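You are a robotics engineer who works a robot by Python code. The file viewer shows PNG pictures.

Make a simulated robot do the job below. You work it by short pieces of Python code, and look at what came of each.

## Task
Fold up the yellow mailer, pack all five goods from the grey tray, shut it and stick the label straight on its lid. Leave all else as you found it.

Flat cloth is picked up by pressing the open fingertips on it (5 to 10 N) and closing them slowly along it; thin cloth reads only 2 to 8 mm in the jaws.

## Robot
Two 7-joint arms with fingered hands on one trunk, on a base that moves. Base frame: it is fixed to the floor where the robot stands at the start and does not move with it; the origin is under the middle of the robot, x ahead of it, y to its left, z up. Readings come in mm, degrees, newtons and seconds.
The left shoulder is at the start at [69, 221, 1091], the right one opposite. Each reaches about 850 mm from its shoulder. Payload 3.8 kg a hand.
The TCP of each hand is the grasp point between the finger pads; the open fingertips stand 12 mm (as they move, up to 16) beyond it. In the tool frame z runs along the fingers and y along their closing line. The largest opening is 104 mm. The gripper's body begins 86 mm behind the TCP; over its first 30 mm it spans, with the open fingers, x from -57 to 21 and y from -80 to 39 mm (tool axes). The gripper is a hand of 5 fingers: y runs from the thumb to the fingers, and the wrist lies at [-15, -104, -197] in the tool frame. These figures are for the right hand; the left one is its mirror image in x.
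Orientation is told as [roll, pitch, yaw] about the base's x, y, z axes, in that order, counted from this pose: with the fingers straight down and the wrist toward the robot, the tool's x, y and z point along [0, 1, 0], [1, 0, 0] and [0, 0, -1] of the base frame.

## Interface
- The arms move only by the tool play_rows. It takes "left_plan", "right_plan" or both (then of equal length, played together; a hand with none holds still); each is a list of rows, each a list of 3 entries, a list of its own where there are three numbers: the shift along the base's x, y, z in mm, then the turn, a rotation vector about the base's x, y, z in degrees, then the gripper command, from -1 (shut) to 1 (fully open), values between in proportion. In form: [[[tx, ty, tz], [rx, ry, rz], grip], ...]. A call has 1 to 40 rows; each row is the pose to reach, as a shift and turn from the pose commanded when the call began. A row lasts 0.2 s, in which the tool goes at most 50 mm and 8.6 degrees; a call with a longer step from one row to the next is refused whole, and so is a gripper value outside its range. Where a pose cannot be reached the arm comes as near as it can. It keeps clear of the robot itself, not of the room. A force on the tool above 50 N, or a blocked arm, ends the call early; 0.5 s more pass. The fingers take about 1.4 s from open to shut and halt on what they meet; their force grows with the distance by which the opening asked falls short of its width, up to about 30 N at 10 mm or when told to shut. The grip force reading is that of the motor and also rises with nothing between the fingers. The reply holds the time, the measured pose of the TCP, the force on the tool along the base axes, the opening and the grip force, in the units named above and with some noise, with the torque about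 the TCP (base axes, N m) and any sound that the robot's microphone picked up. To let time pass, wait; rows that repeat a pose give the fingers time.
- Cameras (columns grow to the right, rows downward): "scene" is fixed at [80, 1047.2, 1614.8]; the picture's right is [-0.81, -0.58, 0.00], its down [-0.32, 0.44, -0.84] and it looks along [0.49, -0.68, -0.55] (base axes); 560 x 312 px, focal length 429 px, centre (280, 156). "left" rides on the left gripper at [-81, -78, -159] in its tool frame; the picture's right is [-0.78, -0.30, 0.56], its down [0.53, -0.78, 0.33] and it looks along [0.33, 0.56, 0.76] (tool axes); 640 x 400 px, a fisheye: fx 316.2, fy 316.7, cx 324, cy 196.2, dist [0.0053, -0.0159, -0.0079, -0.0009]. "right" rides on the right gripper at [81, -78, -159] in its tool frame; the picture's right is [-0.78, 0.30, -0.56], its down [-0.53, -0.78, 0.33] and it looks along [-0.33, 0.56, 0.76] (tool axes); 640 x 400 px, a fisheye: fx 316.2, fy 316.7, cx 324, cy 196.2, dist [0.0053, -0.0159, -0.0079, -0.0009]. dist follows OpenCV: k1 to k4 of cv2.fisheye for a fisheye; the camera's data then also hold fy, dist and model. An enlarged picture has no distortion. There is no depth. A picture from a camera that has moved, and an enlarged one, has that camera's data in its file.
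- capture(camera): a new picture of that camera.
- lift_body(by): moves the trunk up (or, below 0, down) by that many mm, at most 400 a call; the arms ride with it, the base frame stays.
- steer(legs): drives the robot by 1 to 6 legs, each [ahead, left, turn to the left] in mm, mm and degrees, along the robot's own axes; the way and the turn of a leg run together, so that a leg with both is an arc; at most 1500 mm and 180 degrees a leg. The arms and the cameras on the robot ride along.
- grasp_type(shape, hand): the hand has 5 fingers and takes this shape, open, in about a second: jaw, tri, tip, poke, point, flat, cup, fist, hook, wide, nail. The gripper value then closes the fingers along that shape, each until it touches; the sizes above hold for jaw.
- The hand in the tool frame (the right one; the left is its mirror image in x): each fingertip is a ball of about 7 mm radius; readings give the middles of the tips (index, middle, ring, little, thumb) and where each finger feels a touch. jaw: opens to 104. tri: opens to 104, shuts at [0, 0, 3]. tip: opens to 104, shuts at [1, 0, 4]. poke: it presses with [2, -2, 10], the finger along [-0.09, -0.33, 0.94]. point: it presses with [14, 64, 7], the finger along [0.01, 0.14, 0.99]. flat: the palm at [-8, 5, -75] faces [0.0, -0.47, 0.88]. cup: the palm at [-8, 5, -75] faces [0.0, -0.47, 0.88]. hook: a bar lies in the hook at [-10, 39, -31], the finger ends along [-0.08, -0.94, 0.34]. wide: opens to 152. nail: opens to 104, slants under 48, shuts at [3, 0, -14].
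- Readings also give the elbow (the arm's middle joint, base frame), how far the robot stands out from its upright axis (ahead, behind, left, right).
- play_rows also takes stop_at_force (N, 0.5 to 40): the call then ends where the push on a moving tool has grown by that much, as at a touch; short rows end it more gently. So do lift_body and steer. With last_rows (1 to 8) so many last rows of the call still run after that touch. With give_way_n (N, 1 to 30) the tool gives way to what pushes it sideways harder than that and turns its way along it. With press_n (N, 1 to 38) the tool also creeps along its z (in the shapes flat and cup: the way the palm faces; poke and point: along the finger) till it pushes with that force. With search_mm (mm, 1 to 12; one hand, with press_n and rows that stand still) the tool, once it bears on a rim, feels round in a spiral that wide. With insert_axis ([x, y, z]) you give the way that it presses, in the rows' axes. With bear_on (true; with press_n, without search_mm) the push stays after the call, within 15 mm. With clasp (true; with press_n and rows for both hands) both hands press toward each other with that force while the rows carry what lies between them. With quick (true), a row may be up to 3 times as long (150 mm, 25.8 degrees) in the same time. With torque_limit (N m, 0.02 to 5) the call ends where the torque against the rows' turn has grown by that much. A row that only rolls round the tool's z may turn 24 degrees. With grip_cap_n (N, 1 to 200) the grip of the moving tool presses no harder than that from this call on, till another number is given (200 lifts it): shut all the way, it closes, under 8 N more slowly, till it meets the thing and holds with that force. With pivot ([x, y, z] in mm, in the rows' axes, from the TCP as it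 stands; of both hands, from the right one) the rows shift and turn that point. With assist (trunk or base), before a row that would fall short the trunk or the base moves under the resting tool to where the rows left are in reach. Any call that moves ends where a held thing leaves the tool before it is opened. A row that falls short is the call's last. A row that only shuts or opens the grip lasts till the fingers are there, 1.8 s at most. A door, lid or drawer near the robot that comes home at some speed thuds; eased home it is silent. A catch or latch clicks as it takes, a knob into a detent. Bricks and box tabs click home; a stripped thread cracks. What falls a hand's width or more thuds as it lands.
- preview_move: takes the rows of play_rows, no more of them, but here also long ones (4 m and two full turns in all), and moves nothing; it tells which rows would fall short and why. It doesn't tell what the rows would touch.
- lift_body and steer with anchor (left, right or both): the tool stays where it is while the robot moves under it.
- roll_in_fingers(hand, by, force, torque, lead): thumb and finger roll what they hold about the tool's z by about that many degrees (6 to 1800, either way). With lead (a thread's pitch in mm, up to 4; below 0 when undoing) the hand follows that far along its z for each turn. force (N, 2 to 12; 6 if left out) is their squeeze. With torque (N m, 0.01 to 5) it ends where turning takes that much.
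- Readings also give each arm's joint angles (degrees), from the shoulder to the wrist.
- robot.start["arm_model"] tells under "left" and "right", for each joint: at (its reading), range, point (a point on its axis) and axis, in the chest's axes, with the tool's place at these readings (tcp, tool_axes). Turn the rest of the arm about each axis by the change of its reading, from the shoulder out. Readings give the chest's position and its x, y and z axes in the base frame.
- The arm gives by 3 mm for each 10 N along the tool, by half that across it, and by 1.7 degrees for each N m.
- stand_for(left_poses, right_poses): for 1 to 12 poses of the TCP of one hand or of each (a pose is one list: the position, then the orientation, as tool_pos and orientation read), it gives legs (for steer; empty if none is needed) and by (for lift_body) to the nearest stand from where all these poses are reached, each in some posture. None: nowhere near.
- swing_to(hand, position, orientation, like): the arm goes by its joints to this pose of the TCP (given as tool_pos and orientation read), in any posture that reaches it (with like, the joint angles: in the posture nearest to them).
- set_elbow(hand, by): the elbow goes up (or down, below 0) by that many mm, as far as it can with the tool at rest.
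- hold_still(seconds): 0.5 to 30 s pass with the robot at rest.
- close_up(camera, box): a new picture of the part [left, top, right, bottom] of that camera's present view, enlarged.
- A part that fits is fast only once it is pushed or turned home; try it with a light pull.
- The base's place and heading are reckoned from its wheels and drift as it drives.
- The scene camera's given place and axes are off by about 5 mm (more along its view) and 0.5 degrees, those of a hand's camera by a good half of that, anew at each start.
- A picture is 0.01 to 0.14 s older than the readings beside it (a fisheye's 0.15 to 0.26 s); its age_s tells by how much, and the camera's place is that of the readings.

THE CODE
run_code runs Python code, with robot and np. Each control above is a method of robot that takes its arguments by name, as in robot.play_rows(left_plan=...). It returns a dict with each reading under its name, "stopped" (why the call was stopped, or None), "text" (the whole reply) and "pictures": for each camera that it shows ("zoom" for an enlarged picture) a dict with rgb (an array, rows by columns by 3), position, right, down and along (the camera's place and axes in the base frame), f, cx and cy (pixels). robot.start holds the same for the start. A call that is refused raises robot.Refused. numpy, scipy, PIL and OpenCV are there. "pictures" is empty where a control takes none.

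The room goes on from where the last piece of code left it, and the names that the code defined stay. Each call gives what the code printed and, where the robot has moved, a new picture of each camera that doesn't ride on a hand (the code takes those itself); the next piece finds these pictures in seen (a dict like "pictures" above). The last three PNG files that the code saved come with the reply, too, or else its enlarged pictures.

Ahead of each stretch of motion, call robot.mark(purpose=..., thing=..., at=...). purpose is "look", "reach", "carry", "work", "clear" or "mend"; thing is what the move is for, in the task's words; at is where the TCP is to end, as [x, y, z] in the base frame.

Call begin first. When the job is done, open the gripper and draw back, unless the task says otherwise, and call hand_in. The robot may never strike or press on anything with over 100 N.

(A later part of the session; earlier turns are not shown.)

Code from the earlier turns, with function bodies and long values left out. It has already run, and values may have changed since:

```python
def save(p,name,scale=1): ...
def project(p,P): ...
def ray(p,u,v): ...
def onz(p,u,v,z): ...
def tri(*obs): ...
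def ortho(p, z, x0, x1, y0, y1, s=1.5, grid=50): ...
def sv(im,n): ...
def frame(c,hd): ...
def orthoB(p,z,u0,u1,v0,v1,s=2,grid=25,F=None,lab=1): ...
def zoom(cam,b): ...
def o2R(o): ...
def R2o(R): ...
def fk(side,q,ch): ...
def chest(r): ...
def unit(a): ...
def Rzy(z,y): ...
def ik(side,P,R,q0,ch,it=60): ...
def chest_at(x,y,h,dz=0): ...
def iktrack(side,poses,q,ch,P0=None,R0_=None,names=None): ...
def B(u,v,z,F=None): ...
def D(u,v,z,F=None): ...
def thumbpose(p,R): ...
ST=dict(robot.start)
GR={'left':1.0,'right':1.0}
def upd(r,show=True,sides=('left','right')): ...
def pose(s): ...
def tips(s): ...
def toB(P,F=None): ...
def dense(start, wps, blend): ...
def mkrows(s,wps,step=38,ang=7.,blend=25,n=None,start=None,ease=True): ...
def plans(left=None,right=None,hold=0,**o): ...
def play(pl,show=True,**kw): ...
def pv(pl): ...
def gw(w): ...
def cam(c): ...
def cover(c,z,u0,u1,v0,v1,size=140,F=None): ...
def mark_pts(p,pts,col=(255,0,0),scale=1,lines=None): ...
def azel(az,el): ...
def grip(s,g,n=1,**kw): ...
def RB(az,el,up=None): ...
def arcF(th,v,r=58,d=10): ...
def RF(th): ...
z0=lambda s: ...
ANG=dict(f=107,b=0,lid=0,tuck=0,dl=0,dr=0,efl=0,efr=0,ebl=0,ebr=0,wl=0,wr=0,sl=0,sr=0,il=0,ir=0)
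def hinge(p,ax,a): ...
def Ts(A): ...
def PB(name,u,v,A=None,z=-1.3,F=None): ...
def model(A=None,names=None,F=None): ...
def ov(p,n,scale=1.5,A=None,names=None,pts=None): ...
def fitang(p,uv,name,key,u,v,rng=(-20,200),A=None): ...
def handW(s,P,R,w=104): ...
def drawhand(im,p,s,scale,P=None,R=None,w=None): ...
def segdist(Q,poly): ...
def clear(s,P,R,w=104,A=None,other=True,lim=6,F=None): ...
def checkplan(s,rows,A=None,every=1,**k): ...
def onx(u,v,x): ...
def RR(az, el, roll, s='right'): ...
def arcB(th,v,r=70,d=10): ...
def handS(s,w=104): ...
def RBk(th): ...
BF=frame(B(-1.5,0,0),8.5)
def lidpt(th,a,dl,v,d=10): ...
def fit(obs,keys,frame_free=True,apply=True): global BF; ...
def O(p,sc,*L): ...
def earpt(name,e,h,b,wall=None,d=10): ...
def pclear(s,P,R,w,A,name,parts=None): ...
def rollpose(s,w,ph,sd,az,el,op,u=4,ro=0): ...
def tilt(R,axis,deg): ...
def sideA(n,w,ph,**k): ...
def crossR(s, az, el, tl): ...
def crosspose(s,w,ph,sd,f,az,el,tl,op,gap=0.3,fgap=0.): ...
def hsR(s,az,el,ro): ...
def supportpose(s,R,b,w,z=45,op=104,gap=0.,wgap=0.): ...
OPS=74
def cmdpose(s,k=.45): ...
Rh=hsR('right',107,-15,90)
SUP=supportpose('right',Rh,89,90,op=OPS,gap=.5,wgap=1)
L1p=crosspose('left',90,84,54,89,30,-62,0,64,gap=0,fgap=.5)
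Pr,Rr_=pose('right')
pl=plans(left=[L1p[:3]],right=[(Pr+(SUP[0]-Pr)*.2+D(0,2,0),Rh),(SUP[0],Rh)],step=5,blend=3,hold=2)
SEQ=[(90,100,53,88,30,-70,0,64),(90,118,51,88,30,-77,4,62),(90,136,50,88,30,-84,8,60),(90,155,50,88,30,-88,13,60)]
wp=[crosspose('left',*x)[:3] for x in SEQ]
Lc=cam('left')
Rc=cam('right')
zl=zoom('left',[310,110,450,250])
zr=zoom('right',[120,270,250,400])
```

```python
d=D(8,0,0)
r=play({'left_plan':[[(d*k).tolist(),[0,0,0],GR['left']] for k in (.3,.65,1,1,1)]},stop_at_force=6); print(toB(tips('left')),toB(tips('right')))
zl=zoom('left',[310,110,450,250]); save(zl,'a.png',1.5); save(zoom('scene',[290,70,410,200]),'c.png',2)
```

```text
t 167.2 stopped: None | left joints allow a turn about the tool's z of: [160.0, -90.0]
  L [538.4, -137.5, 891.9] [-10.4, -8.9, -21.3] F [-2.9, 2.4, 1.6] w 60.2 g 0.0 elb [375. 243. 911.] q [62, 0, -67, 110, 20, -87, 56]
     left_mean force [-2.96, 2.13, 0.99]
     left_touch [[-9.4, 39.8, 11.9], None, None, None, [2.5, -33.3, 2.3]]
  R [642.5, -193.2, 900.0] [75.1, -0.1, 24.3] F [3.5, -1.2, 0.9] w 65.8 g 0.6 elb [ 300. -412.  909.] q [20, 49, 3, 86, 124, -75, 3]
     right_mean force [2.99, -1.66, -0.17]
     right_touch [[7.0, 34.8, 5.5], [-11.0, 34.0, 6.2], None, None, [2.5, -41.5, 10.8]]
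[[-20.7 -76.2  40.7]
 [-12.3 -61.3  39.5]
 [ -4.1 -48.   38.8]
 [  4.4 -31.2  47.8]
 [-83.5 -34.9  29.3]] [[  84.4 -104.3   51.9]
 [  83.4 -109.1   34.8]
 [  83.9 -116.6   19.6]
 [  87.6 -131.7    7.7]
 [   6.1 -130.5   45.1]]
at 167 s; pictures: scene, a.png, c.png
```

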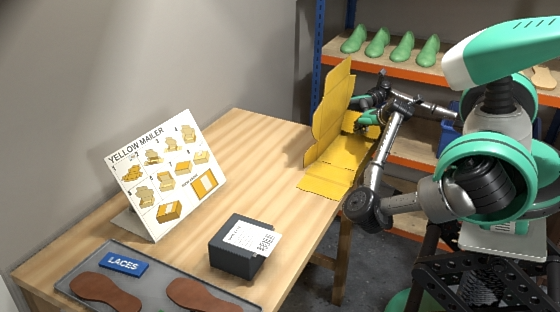

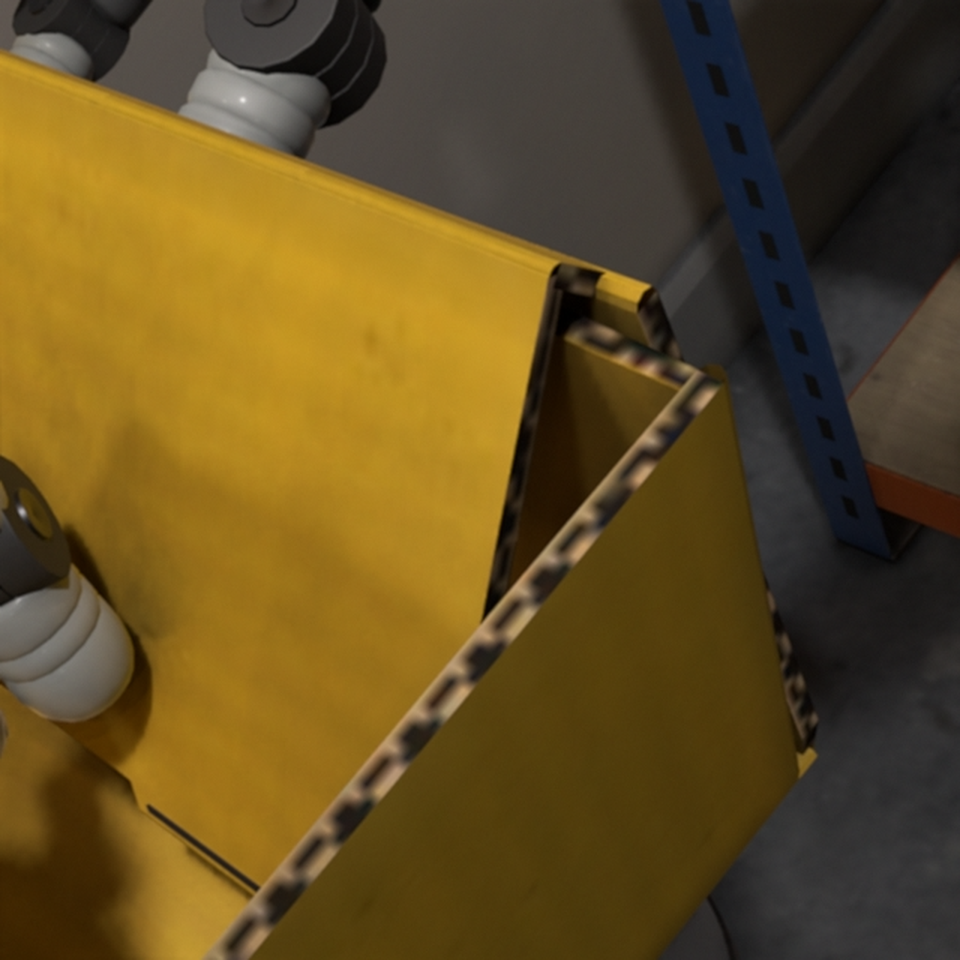

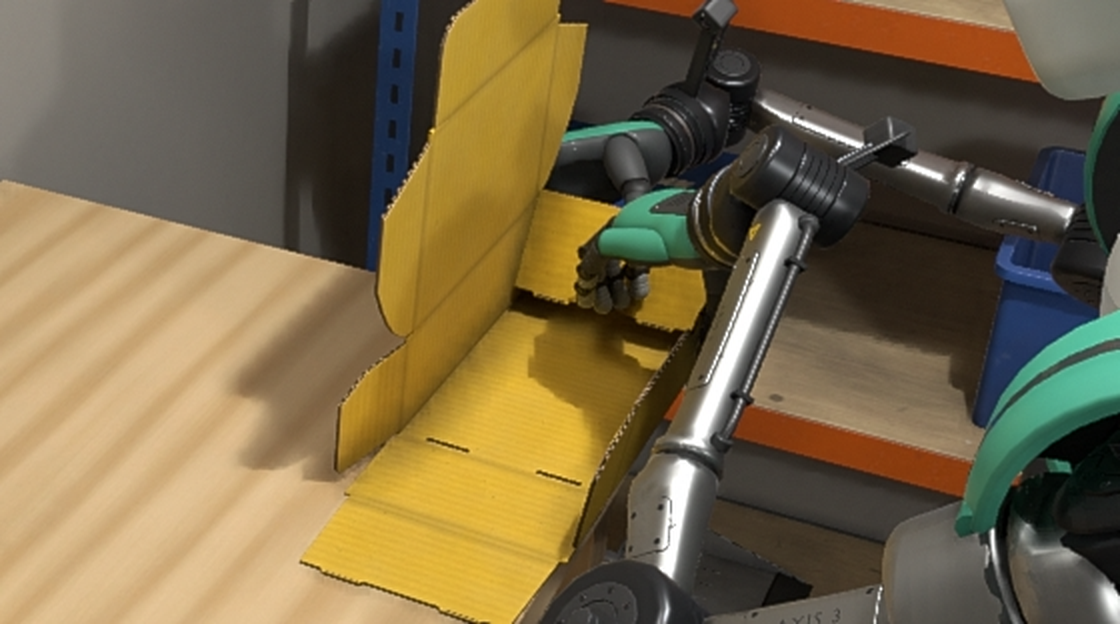

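```python
Lc=cam('left');Rc=cam('right')
P,R=pose('left')
def onxL(u,v,x):
    o,d=ray(Lc,u/1.5,v/1.5); o=R.T@(o-P); d=R.T@d; return np.round(o+d*(x-o[0])/d[0])
print([onxL(530,472,0),onxL(503,484,0),onxL(455,485,0),onxL(410,450,0),onxL(360,395,0)],ST['left_fingertips'])
im=drawhand(mark_pts(Rc,None,scale=2),Rc,'left',2); sv(im,'b.png')
ANG.update(f=83,b=94,sr=55,ir=88)
ov(Lc,'a.png'); ov(Rc,'c.png')
```

```text
[array([  0., -39.,   8.]), array([  0., -44., -15.]), array([  0., -45., -43.]), array([  0., -35., -59.]), array([  0., -20., -74.])] [[-5.7, 36.9, 4.6], [11.3, 37.0, 2.7], [26.8, 37.8, 0.7], [43.7, 38.6, -11.5], [0.3, -38.8, 3.1]]
at 167 s; pictures: b.png, a.png, c.png
```

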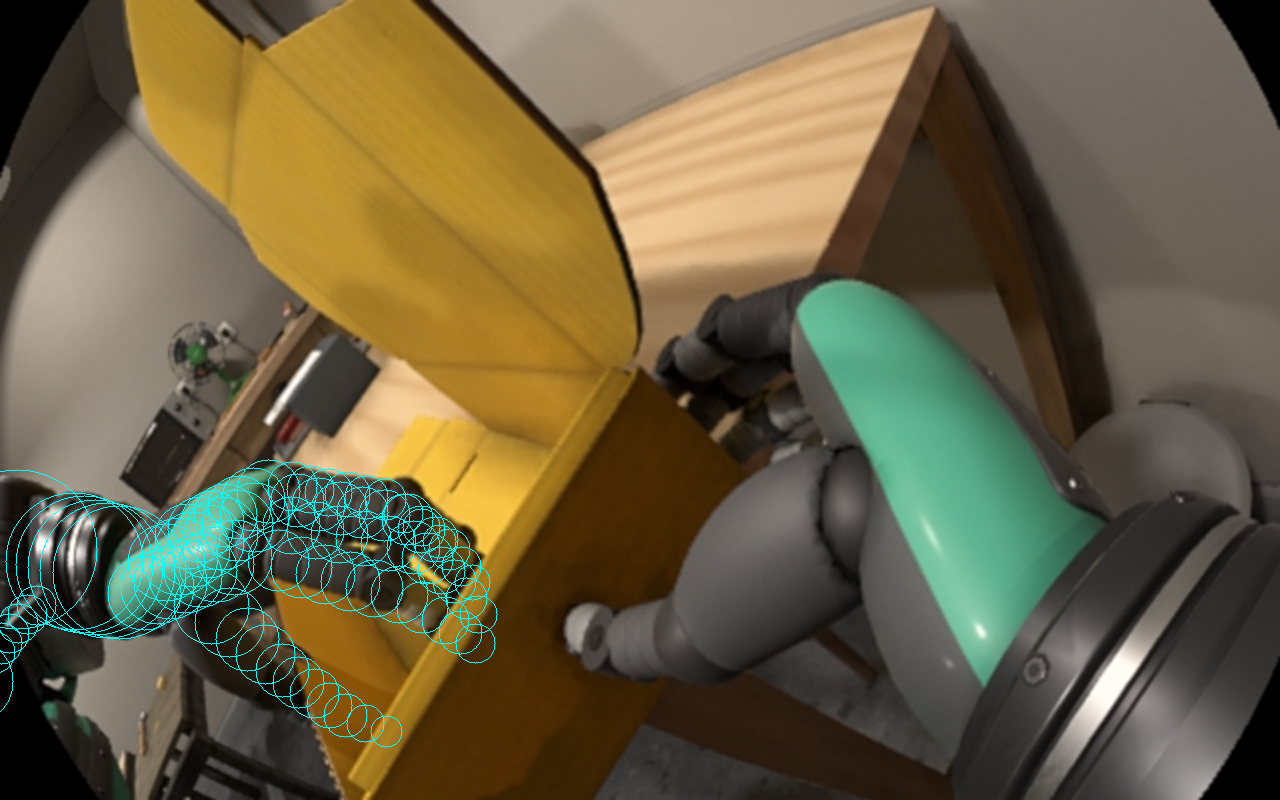

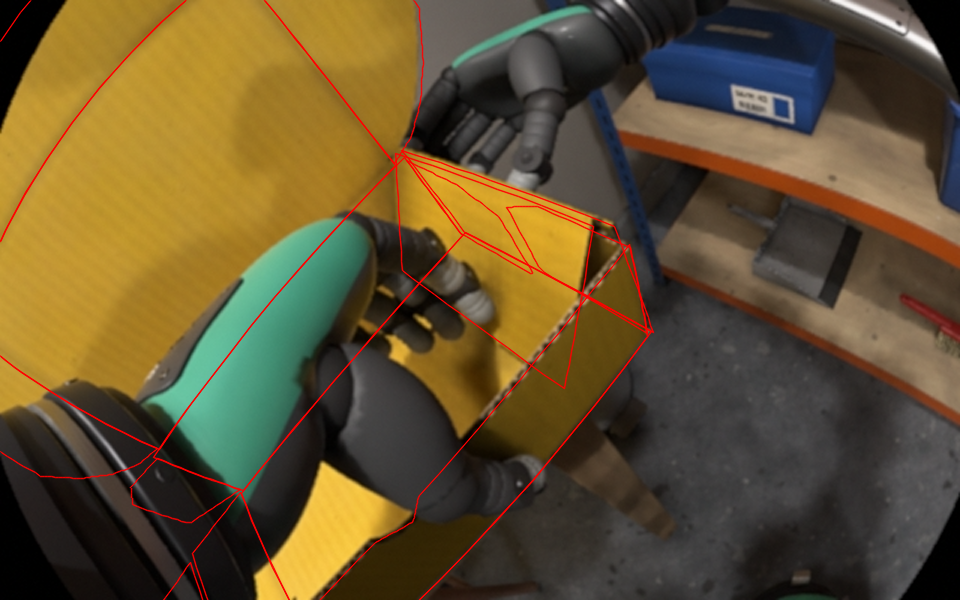

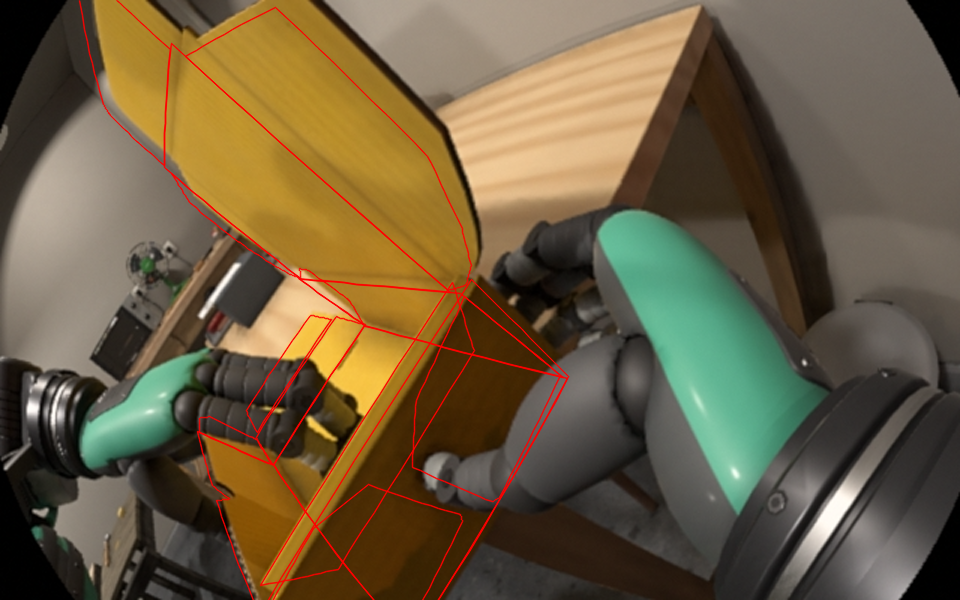

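```python
_hs2=handS
def handS(s,w=104):
    S,N=_hs2(s,w); h=w/2+7
    ip=[np.interp(w,[0,60,104],[-23,-44,-53]),np.interp(w,[0,60,104],[-8,-15,-16])]; mp=[np.interp(w,[0,60,104],[-42,-45,-39]),np.interp(w,[0,60,104],[-32,-43,-44])]
    c=np.array([[0,-h,2.5,7.5],[0,ip[0],ip[1],10],[0,mp[0],mp[1],11],[0,-20,-78,16]]); keep=[i for i,n in enumerate(N) if not n.startswith('th')]
    T=[c[0]];M=['th0']
    for j,(a,b) in enumerate(zip(c,c[1:])):
        for t in (.25,.5,.75,1): T.append(a+(b-a)*t);M.append('th%d'%(j+1))
    return np.vstack([T,S[keep]]),M+[N[i] for i in keep]
obs=O(Lc,1.5,('f',-149,-117,626,243,-1.3),('base',-75,-119,648,330,-1.3),('wr',-75.5,-196,613,222,-1.3),('ir',-71,-202,594,219,-1.3))+O(Rc,1.5,('base',24,114.3,338,366),('base',54,114.3,357,334),('il',68.5,274.5,313,315),('lid',149.5,-110,461,283,-1.3),('b',149.5,-117,473,279,-1.3),('lid',294,-110,186,32,-1.3),('f',-149,-11,233,497,-1.3))
fit(obs,['f','b','wr','lid'])
for x in [(90,132,50,89,30,-100,8,60),(90,150,50,89,30,-104,12,60),(90,165,50,89,30,-106,15,60),(90,178,50,89,30,-106,18,60)]:
    P,R,g,A=crosspose('left',*x); A.update(efr=90,ebr=90,b=90)
    print(x[:4],'idx',toB(P+R@np.array([-6,x[-1]/2+7,4])),'th',toB(P+R@np.array([0,-x[-1]/2-7,2])),'wr',np.round(P+R@np.array([15,-104,-197])),clear('left',P,R,x[-1],A,lim=8))
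print(toB(tips('left')),toB(tips('right')))
```

```text
frame [585.3 -79.4   6.8] {'f': np.float64(82.8), 'b': np.float64(91.2), 'wr': np.float64(88.6), 'lid': np.float64(1.2)} res mm [0.8 0.4 0.9 0.9 2.7 6.  5.1 1.2 1.  1.1 8.2]
(90, 132, 50, 89) idx [-24.2 -71.1  49.7] th [-84.1 -28.   58.6] wr [ 479.  -62. 1114.] ['f:th0 -0', 'ir:i0 0']
(90, 150, 50, 89) idx [-27.5 -81.3  36.7] th [-86.3 -37.2  47.6] wr [ 489.  -63. 1101.] ['f:th2 -0', 'ir:i0 0']
(90, 165, 50, 89) idx [-31.5 -92.4  28.7] th [-89.6 -47.5  39.8] wr [ 493.  -66. 1091.] ['f:th2 -0', 'ir:i0 0', 'HAND:i2-th0 28']
(90, 178, 50, 89) idx [ -34.5 -100.8   25.2] th [-92.6 -55.4  34. ] wr [ 489.  -64. 1081.] ['f:th3 -0', 'efr:i2 4', 'wr:i2 7', 'ir:i2 0', 'HAND:i2-th0 24']
[[-23.8 -75.3  40.7]
 [-15.5 -60.3  39.5]
 [ -7.4 -47.   38.8]
 [  1.  -30.1  47.8]
 [-86.9 -34.6  29.3]] [[  81.6 -102.5   51.9]
 [  80.6 -107.3   34.8]
 [  81.2 -114.8   19.6]
 [  85.1 -129.8    7.7]
 [   3.6 -129.4   45.1]]
at 167 s; pictures: none, as the robot has not moved
```

```python
wp=[crosspose('left',90,130,50,89,30,-100,8,60,fgap=-1)[:3]]
robot.mark(purpose='work',thing='yellow mailer right inner wall',at=crosspose('left',90,178,50,89,30,-106,18,60)[0].tolist())
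r=play(plans(left=wp,step=7,ang=5,hold=1),stop_at_force=8); print(toB(tips('left')))
zl=zoom('left',[310,110,450,250]); save(zl,'a.png',1.2)
if not r['stopped']:
    wp=[crosspose('left',*x,fgap=-1)[:3] for x in [(90,142,50,89,30,-102,10,60),(90,155,50,89,30,-104,13,60)]]
    r=play(plans(left=wp,step=5,ang=5,hold=2),stop_at_force=8); print(toB(tips('left')),toB(tips('right')))
    zl=zoom('left',[310,110,450,250]); save(zl,'b.png',1.2)
save(zoom('scene',[290,70,410,200]),'c.png',2)
```

```text
t 169.0 stopped: None | left joints allow a turn about the tool's z of: [120.0, -70.0]
  L [538.0, -130.3, 911.5] [-6.9, 6.3, -24.3] F [-3.8, 2.0, 0.8] w 44.5 g 3.7 elb [408. 226. 970.] q [74, -5, -65, 99, 41, -96, 53]
     left_touch [[-9.2, 27.7, 11.8], None, None, None, [3.7, -24.2, 2.4]]
  R [642.6, -193.5, 900.0] [75.1, -0.1, 24.3] F [3.0, -1.8, -0.3] w 66.6 g 0.6 elb [ 300. -412.  909.] q [20, 49, 3, 86, 124, -75, 3]
     right_touch [[7.7, 35.1, 5.7], [-10.8, 34.6, 6.4], None, None, [3.0, -42.3, 10.1]]
[[-33.3 -64.   51.6]
 [-22.8 -51.5  50. ]
 [-13.7 -38.   51.5]
 [ -2.1 -24.1  60.8]
 [-78.8 -30.1  58.6]]
t 170.8 stopped: None | left joints allow a turn about the tool's z of: [120.0, -70.0]
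  L [540.4, -146.5, 894.4] [-11.2, 7.1, -25.3] F [-1.2, 1.9, -0.1] w 47.1 g 0.7 elb [421. 241. 994.] q [81, -2, -72, 96, 50, -85, 59]
     left_mean force [-1.2, 1.96, 1.65]
     left_touch [[-8.4, 32.5, 12.1], None, None, None, [3.3, -33.9, -29.1]]
  R [642.0, -192.9, 899.8] [75.1, -0.1, 24.3] F [2.1, -0.8, -0.1] w 66.4 g 0.2 elb [ 298. -408.  908.] q [20, 49, 3, 87, 124, -75, 3]
     right_mean force [1.72, -1.27, -0.03]
     right_touch [[7.2, 35.0, 6.6], [-10.9, 33.9, 5.4], None, None, [1.4, -39.3, 8.8]]
[[-31.  -82.6  34.3]
 [-21.5 -68.8  31.5]
 [-17.3 -52.7  32.7]
 [ -5.6 -37.8  41.8]
 [-80.9 -45.   41.8]] [[  81.1 -102.1   51.7]
 [  80.1 -106.9   34.6]
 [  80.8 -114.4   19.4]
 [  84.6 -129.4    7.5]
 [   2.  -129.8   45.2]]
at 171 s; pictures: scene, a.png, b.png, c.png
```

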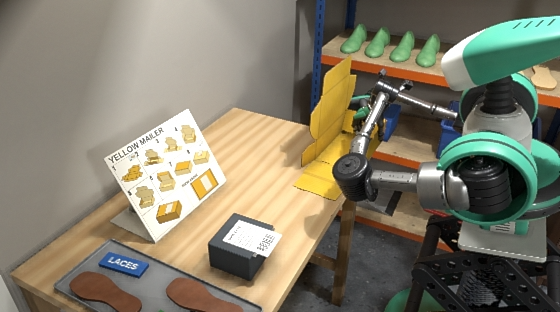

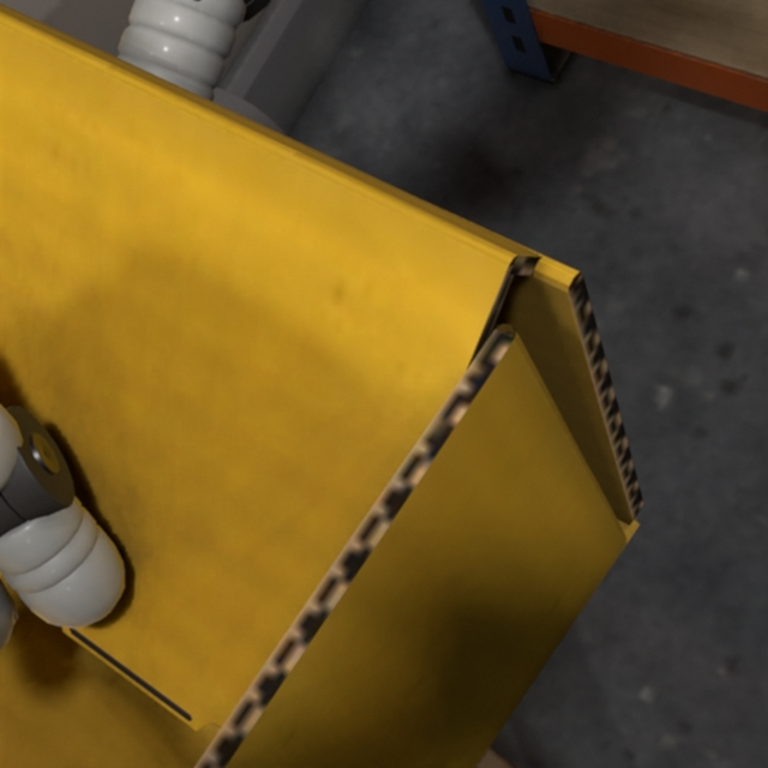

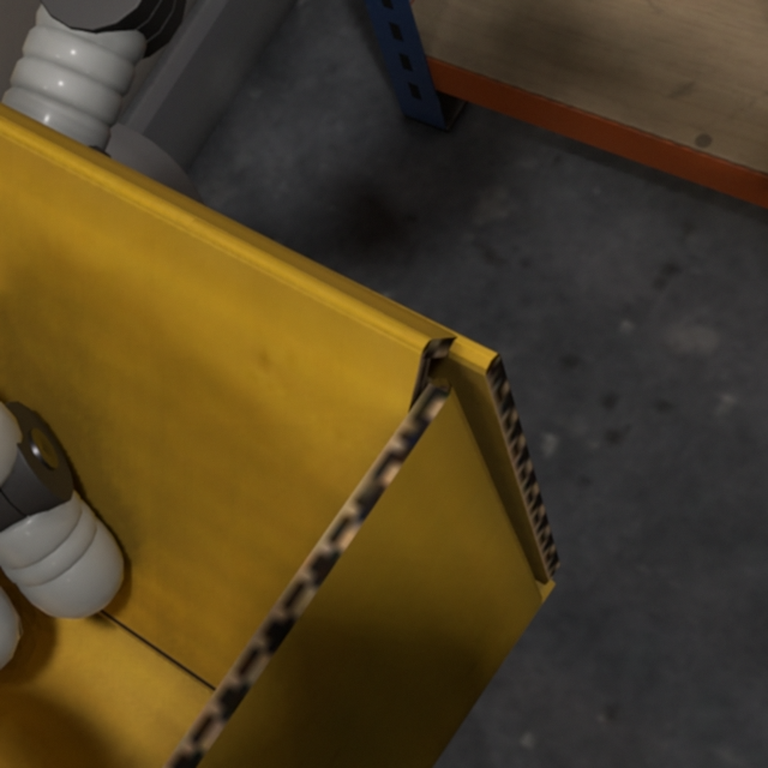

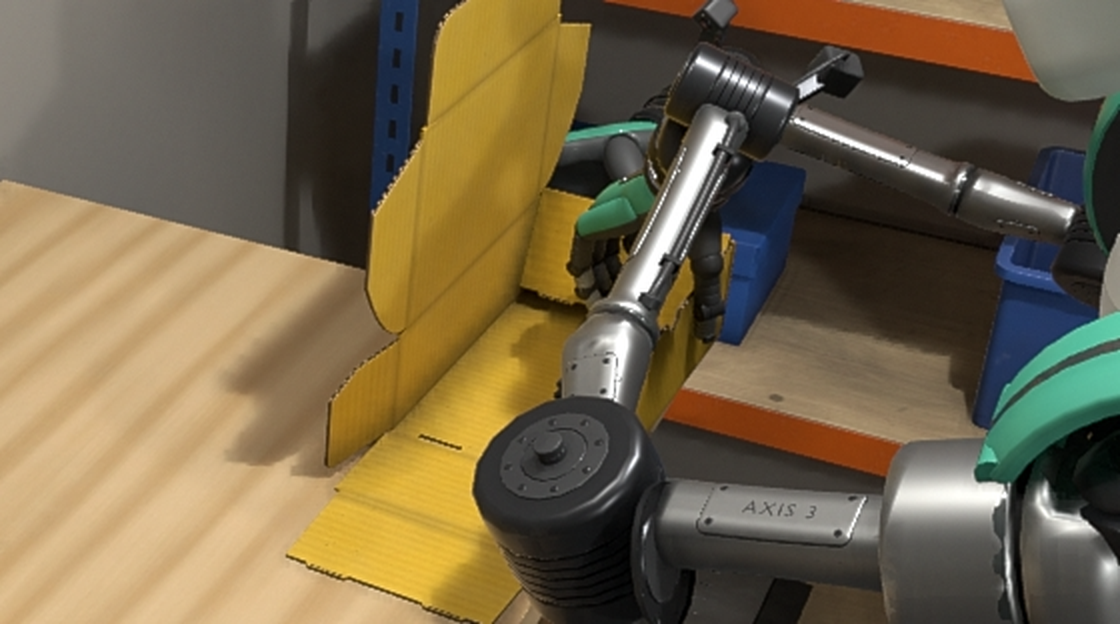

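```python
wp=[crosspose('left',*x,fgap=2)[:3] for x in [(90,166,52,89,30,-106,17,60),(90,179,52,89,30,-106,21,60)]]
wp.append((wp[-1][0]+D(0,-6,0),wp[-1][1]))
print([toB(w[0]) for w in wp],toB(pose('left')[0]))
r=play(plans(left=wp,step=4,ang=4,hold=2,blend=3),stop_at_force=10); print(toB(tips('left')),toB(tips('right')))
zl=zoom('left',[290,110,450,270]); save(zl,'a.png',1.3); Rc=cam('right'); save(Rc,'b.png',1.5)
save(zoom('scene',[290,70,410,200]),'c.png',2)
```

```text
[array([-61.3, -67.1,  33.3]), array([-70.8, -76.9,  28. ]), array([-70.8, -82.9,  28. ])] [-52.5 -61.3  40.9]
t 172.6 stopped: stopped in row 7 (left hand): the held thing left the tool; the commanded pose is now the measured one | left joints allow a turn about the tool's z of: [120.0, -70.0] / stopped in row 7 (left hand): the held thing left the tool; the commanded pose is now the measured one
  L [527.4, -153.8, 886.8] [-15.7, 6.7, -26.1] F [-0.4, 1.7, 0.7] w 59.0 g 0.1 elb [414. 246. 981.] q [78, -1, -72, 98, 49, -82, 60]
     left_touch [[-9.8, 43.1, 4.8], None, None, None, None]
  R [641.6, -191.8, 899.9] [75.1, 0.0, 24.4] F [1.2, -1.4, -0.1] w 74.1 g 0.0 elb [ 298. -408.  908.] q [20, 49, 3, 86, 124, -75, 3]
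     right_touch [None, None, None, None, [1.7, -44.5, 9.3]]
[[-39.8 -91.9  26.6]
 [-32.  -78.3  23.2]
 [-22.6 -64.7  22. ]
 [ -9.1 -50.3  28.7]
 [-99.2 -47.5  35.2]] [[  82.4  -99.3   51.2]
 [  84.1 -104.3   34.7]
 [  87.  -112.4   18.9]
 [  94.1 -126.5    8.4]
 [  -2.  -128.9   45.6]]
at 173 s; pictures: scene, a.png, b.png, c.png
```

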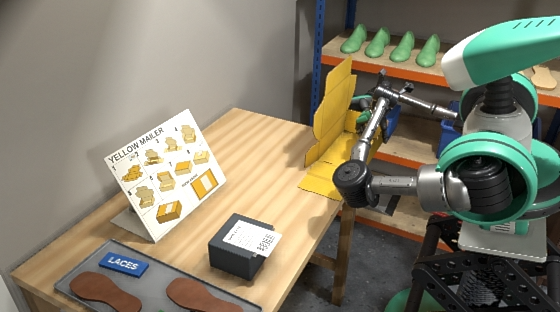

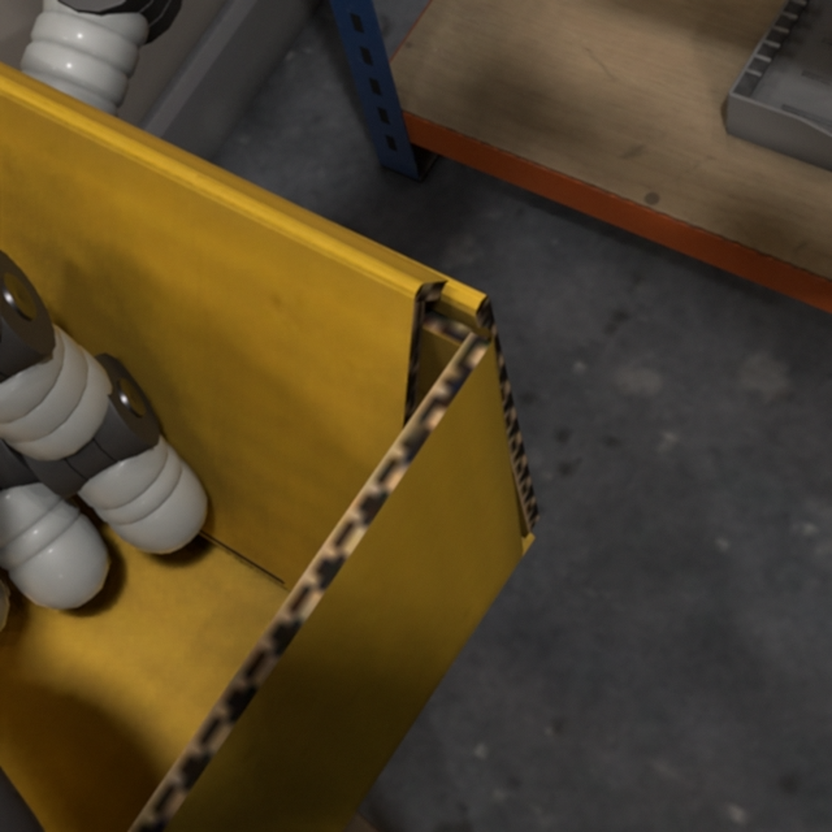

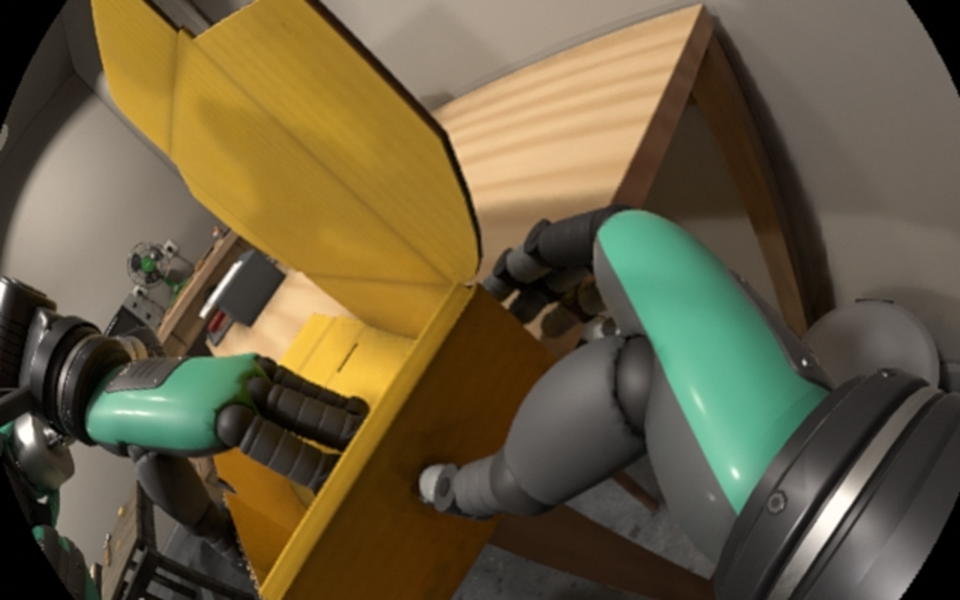

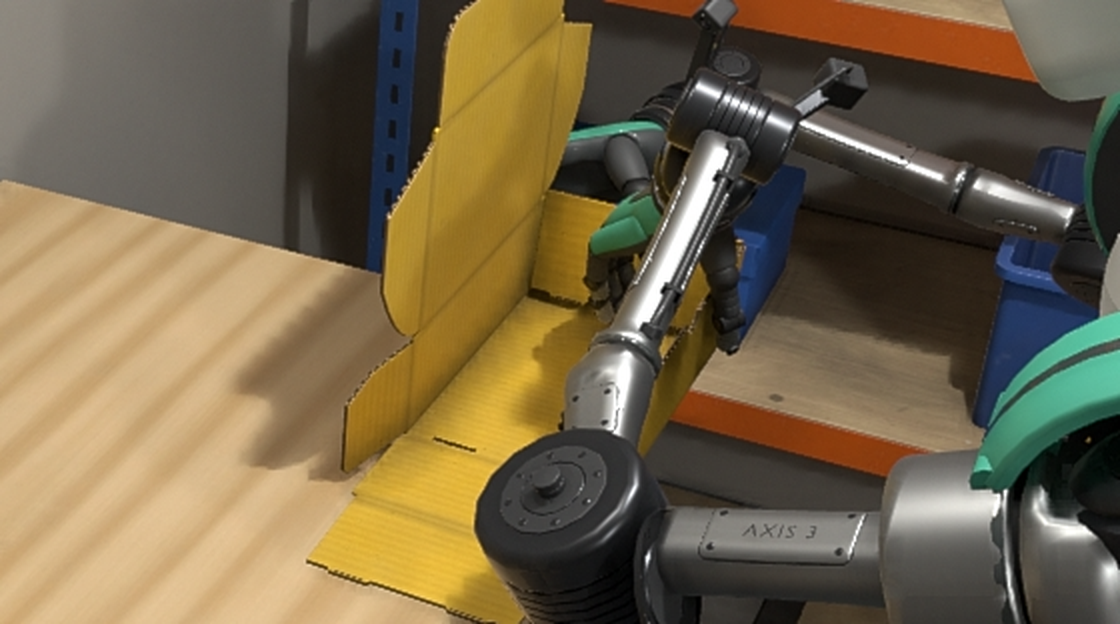

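```python
P,R=pose('left')
r=play(plans(left=[(P+D(1,-9,-1.5),tilt(R,BF[1],-3)),(P+D(2,-20,-2),tilt(R,BF[1],-4))],step=3,ang=3,hold=2,blend=3,ease=False),stop_at_force=10); print(toB(tips('left')),toB(tips('right')))
zl=zoom('left',[290,110,450,270]); save(zl,'a.png',1.3); Rc=cam('right'); save(Rc,'b.png',1.5)
save(zoom('scene',[320,110,390,170]),'c.png',2)
```

```text
t 174.5 stopped: stopped in row 7 (left hand): the force on the tool changed by as much as was asked; the commanded pose now lies on the row's line, as far along as the tool got | left joints allow a turn about the tool's z of: [120.0, -70.0] / stopped in row 7 (left hand): the force on the tool changed by as much as was asked; the commanded pose now lies on the row's line, as far along as the tool got
  L [531.4, -166.4, 885.4] [-18.0, 4.9, -25.7] F [-2.4, 4.5, 0.1] w 58.9 g 0.0 elb [408. 244. 970.] q [76, -1, -71, 98, 47, -79, 61]
     left_touch [[-10.5, 45.0, 4.8], None, None, None, [3.3, -36.8, -42.9]]
  R [643.6, -197.2, 899.9] [75.0, 0.2, 25.5] F [2.4, -4.3, -0.1] w 72.9 g 0.0 elb [ 303. -409.  908.] q [22, 50, 2, 85, 124, -77, 2]
     right_touch [None, None, None, None, [3.0, -47.9, 10.6]]
[[ -36.2 -106.8   26.9]
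 [ -29.4  -91.4   22.5]
 [ -20.1  -77.8   20.7]
 [  -6.8  -62.9   26.7]
 [ -96.4  -62.    33.1]] [[  83.4 -104.1   51. ]
 [  85.2 -109.1   34.6]
 [  88.2 -117.2   18.8]
 [  95.5 -131.2    8.2]
 [   2.3 -135.3   45.6]]
at 175 s; pictures: scene, a.png, b.png, c.png
```

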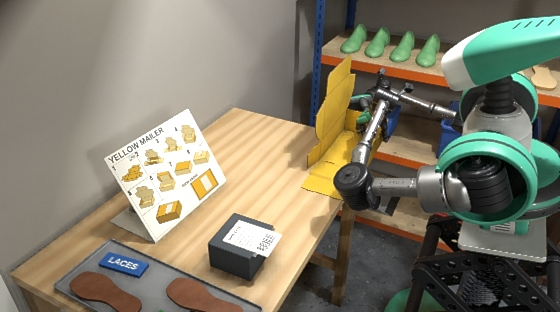

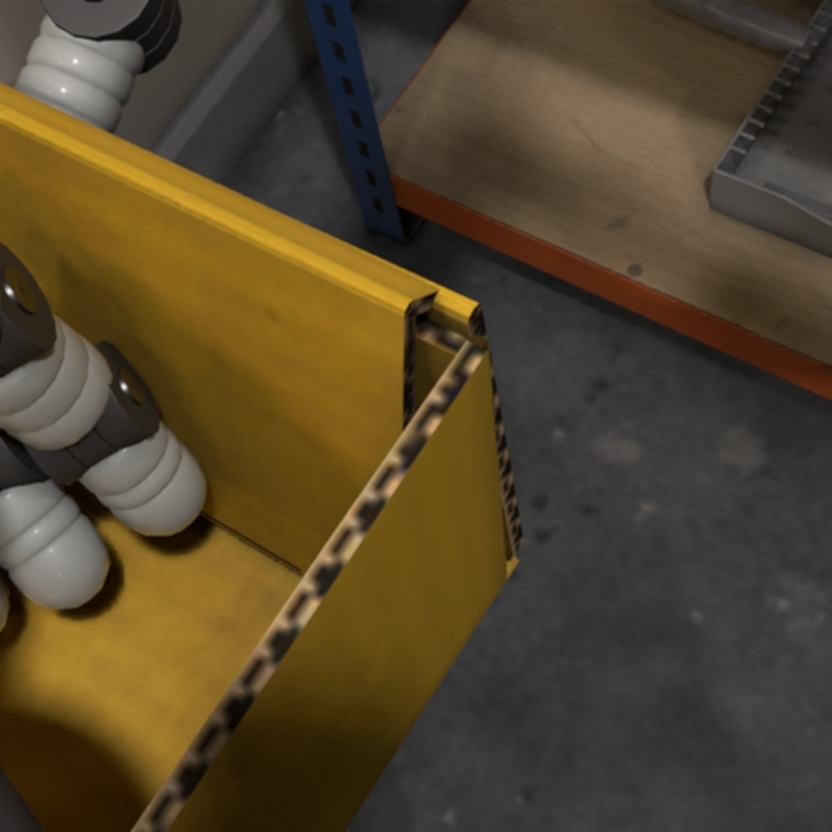

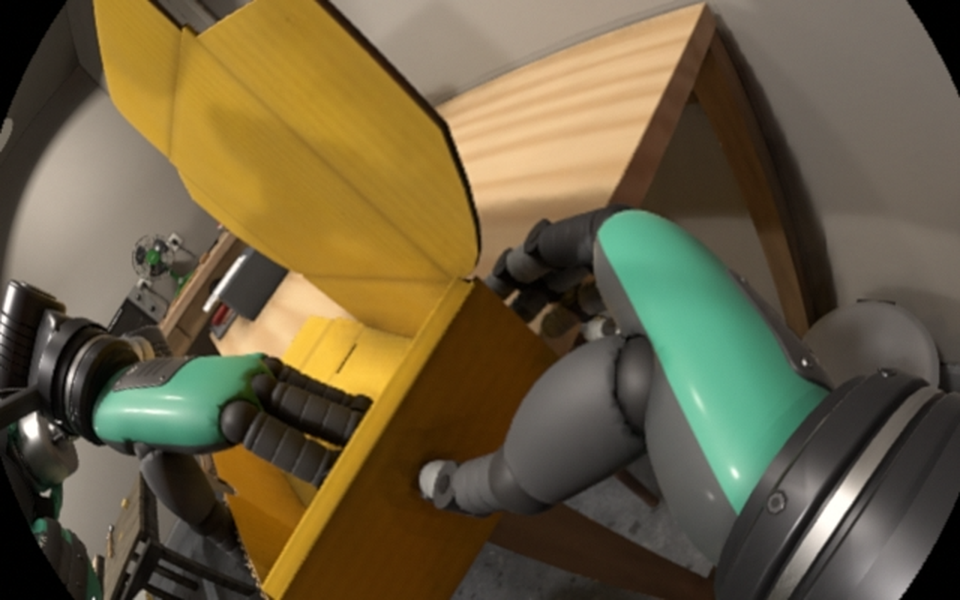

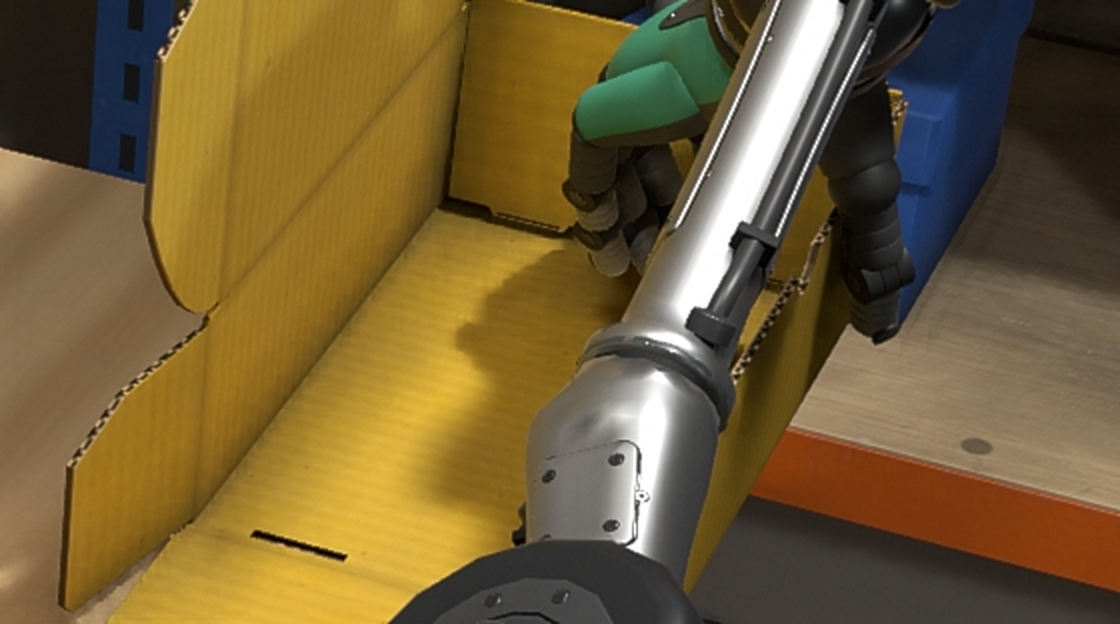

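```python
dl=D(0,-7,0); dr=D(0,7,0); ks=(.2,.4,.6,.8,1,1,1)
r=play({'left_plan':[[(dl*k).tolist(),[0,0,0],GR['left']] for k in ks],'right_plan':[[(dr*k).tolist(),[0,0,0],GR['right']] for k in ks]},stop_at_force=18); print(toB(tips('left')),toB(tips('right')))
zl=zoom('left',[290,110,450,270]); save(zl,'a.png',1.3)
save(zoom('scene',[320,110,390,170]),'c.png',2)
```

```text
t 176.5 stopped: None | left joints allow a turn about the tool's z of: [110.0, -70.0] / right joints allow a turn about the tool's z of: [120.0, -70.0]
  L [532.5, -170.2, 883.3] [-18.5, 4.7, -25.6] F [-6.8, 12.9, 1.0] w 60.0 g 0.0 elb [413. 244. 975.] q [77, -1, -72, 98, 48, -78, 62]
     left_mean force [-6.77, 13.8, -0.11]
     left_touch [[-8.8, 42.6, 5.7], None, None, None, [2.0, -37.5, -43.8]]
  R [643.2, -193.4, 900.9] [74.9, 0.1, 26.0] F [7.6, -14.5, 0.4] w 74.4 g 0.1 elb [ 309. -410.  907.] q [22, 49, 2, 84, 124, -77, 2]
     right_mean force [6.95, -13.75, 0.55]
     right_touch [None, None, None, None, [1.8, -50.1, 9.8]]
[[ -37.3 -108.3   23.4]
 [ -28.7  -95.3   20.5]
 [ -19.4  -81.7   18.5]
 [  -6.2  -66.7   24.4]
 [ -95.4  -64.6   29.8]] [[  83.3  -99.9   52.1]
 [  85.1 -105.    35.6]
 [  88.2 -113.    19.8]
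 [  95.7 -127.     9.4]
 [  -0.2 -133.    45.4]]
at 176 s; pictures: scene, a.png, c.png
```

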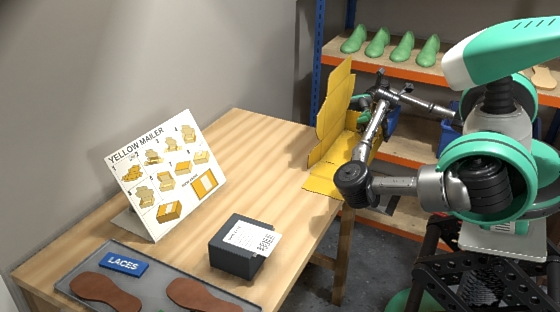

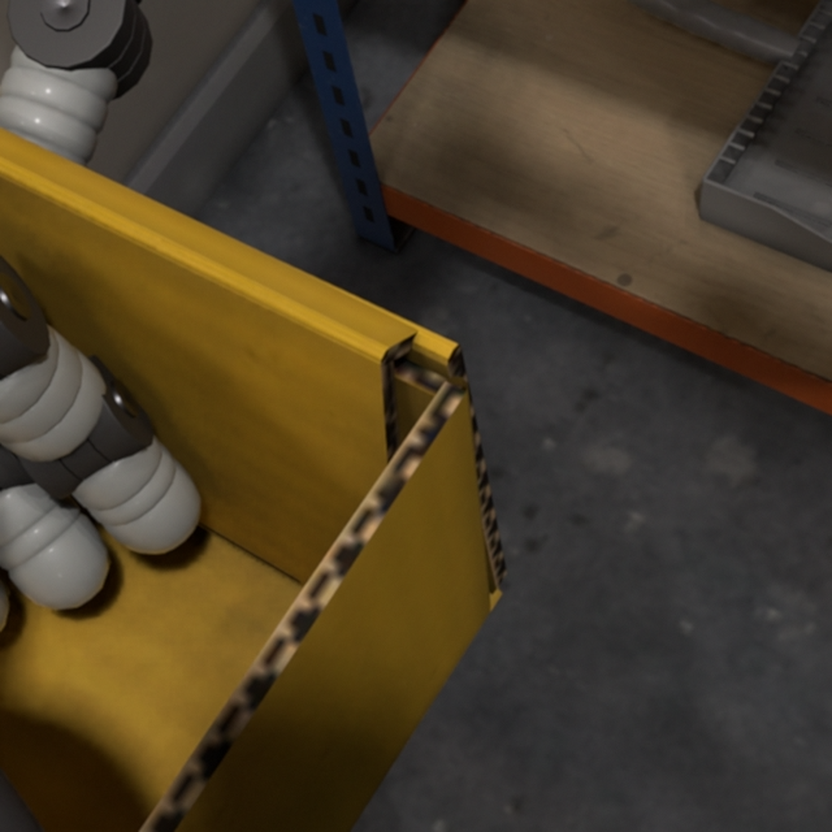

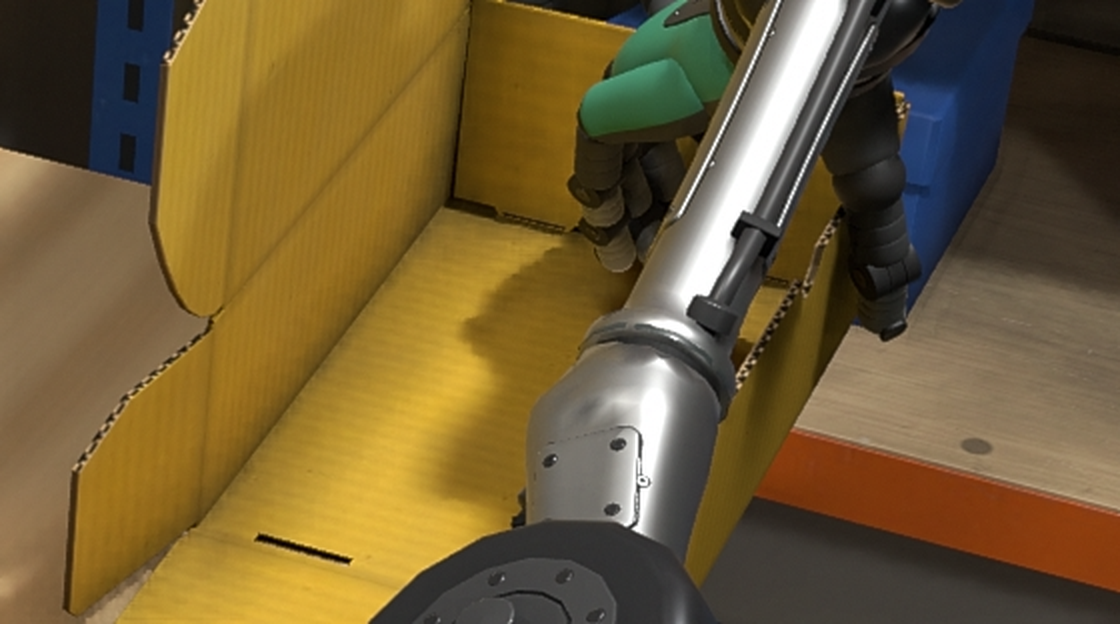

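```python
dl=D(-1,0,-8); ks=(.2,.4,.6,.8,1,1,1)
r=play({'left_plan':[[(dl*k).tolist(),[0,0,0],GR['left']] for k in ks]},stop_at_force=14); print(toB(tips('left')),toB(tips('right')))
zl=zoom('left',[290,110,450,270]); save(zl,'a.png',1.3)
save(zoom('scene',[320,110,390,170]),'c.png',2)
```

```text
t 178.4 stopped: None | left joints allow a turn about the tool's z of: [110.0, -70.0]
  L [531.7, -169.8, 881.7] [-18.5, 4.1, -25.3] F [-5.8, 13.4, 9.6] w 58.6 g 0.0 elb [411. 244. 974.] q [76, -1, -73, 98, 47, -77, 62]
     left_mean force [-6.05, 14.52, 10.32]
     left_touch [[-13.5, 48.3, -10.1], None, None, None, [1.7, -37.3, -45.6]]
  R [642.3, -194.3, 901.2] [74.8, -0.1, 26.2] F [7.2, -15.8, -2.9] w 74.8 g 0.0 elb [ 306. -408.  912.] q [23, 49, 2, 84, 124, -77, 2]
     right_mean force [7.41, -16.27, -2.73]
     right_touch [None, None, None, None, [1.8, -49.5, 10.9]]
[[ -36.3 -109.6   23.8]
 [ -29.3  -94.7   19.2]
 [ -20.1  -81.1   17.3]
 [  -7.   -66.    23.2]
 [ -95.7  -64.2   29.6]] [[ 8.220e+01 -1.006e+02  5.260e+01]
 [ 8.410e+01 -1.056e+02  3.610e+01]
 [ 8.730e+01 -1.137e+02  2.030e+01]
 [ 9.490e+01 -1.276e+02  9.900e+00]
 [-1.000e-01 -1.335e+02  4.670e+01]]
at 179 s; pictures: scene, a.png, c.png
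```

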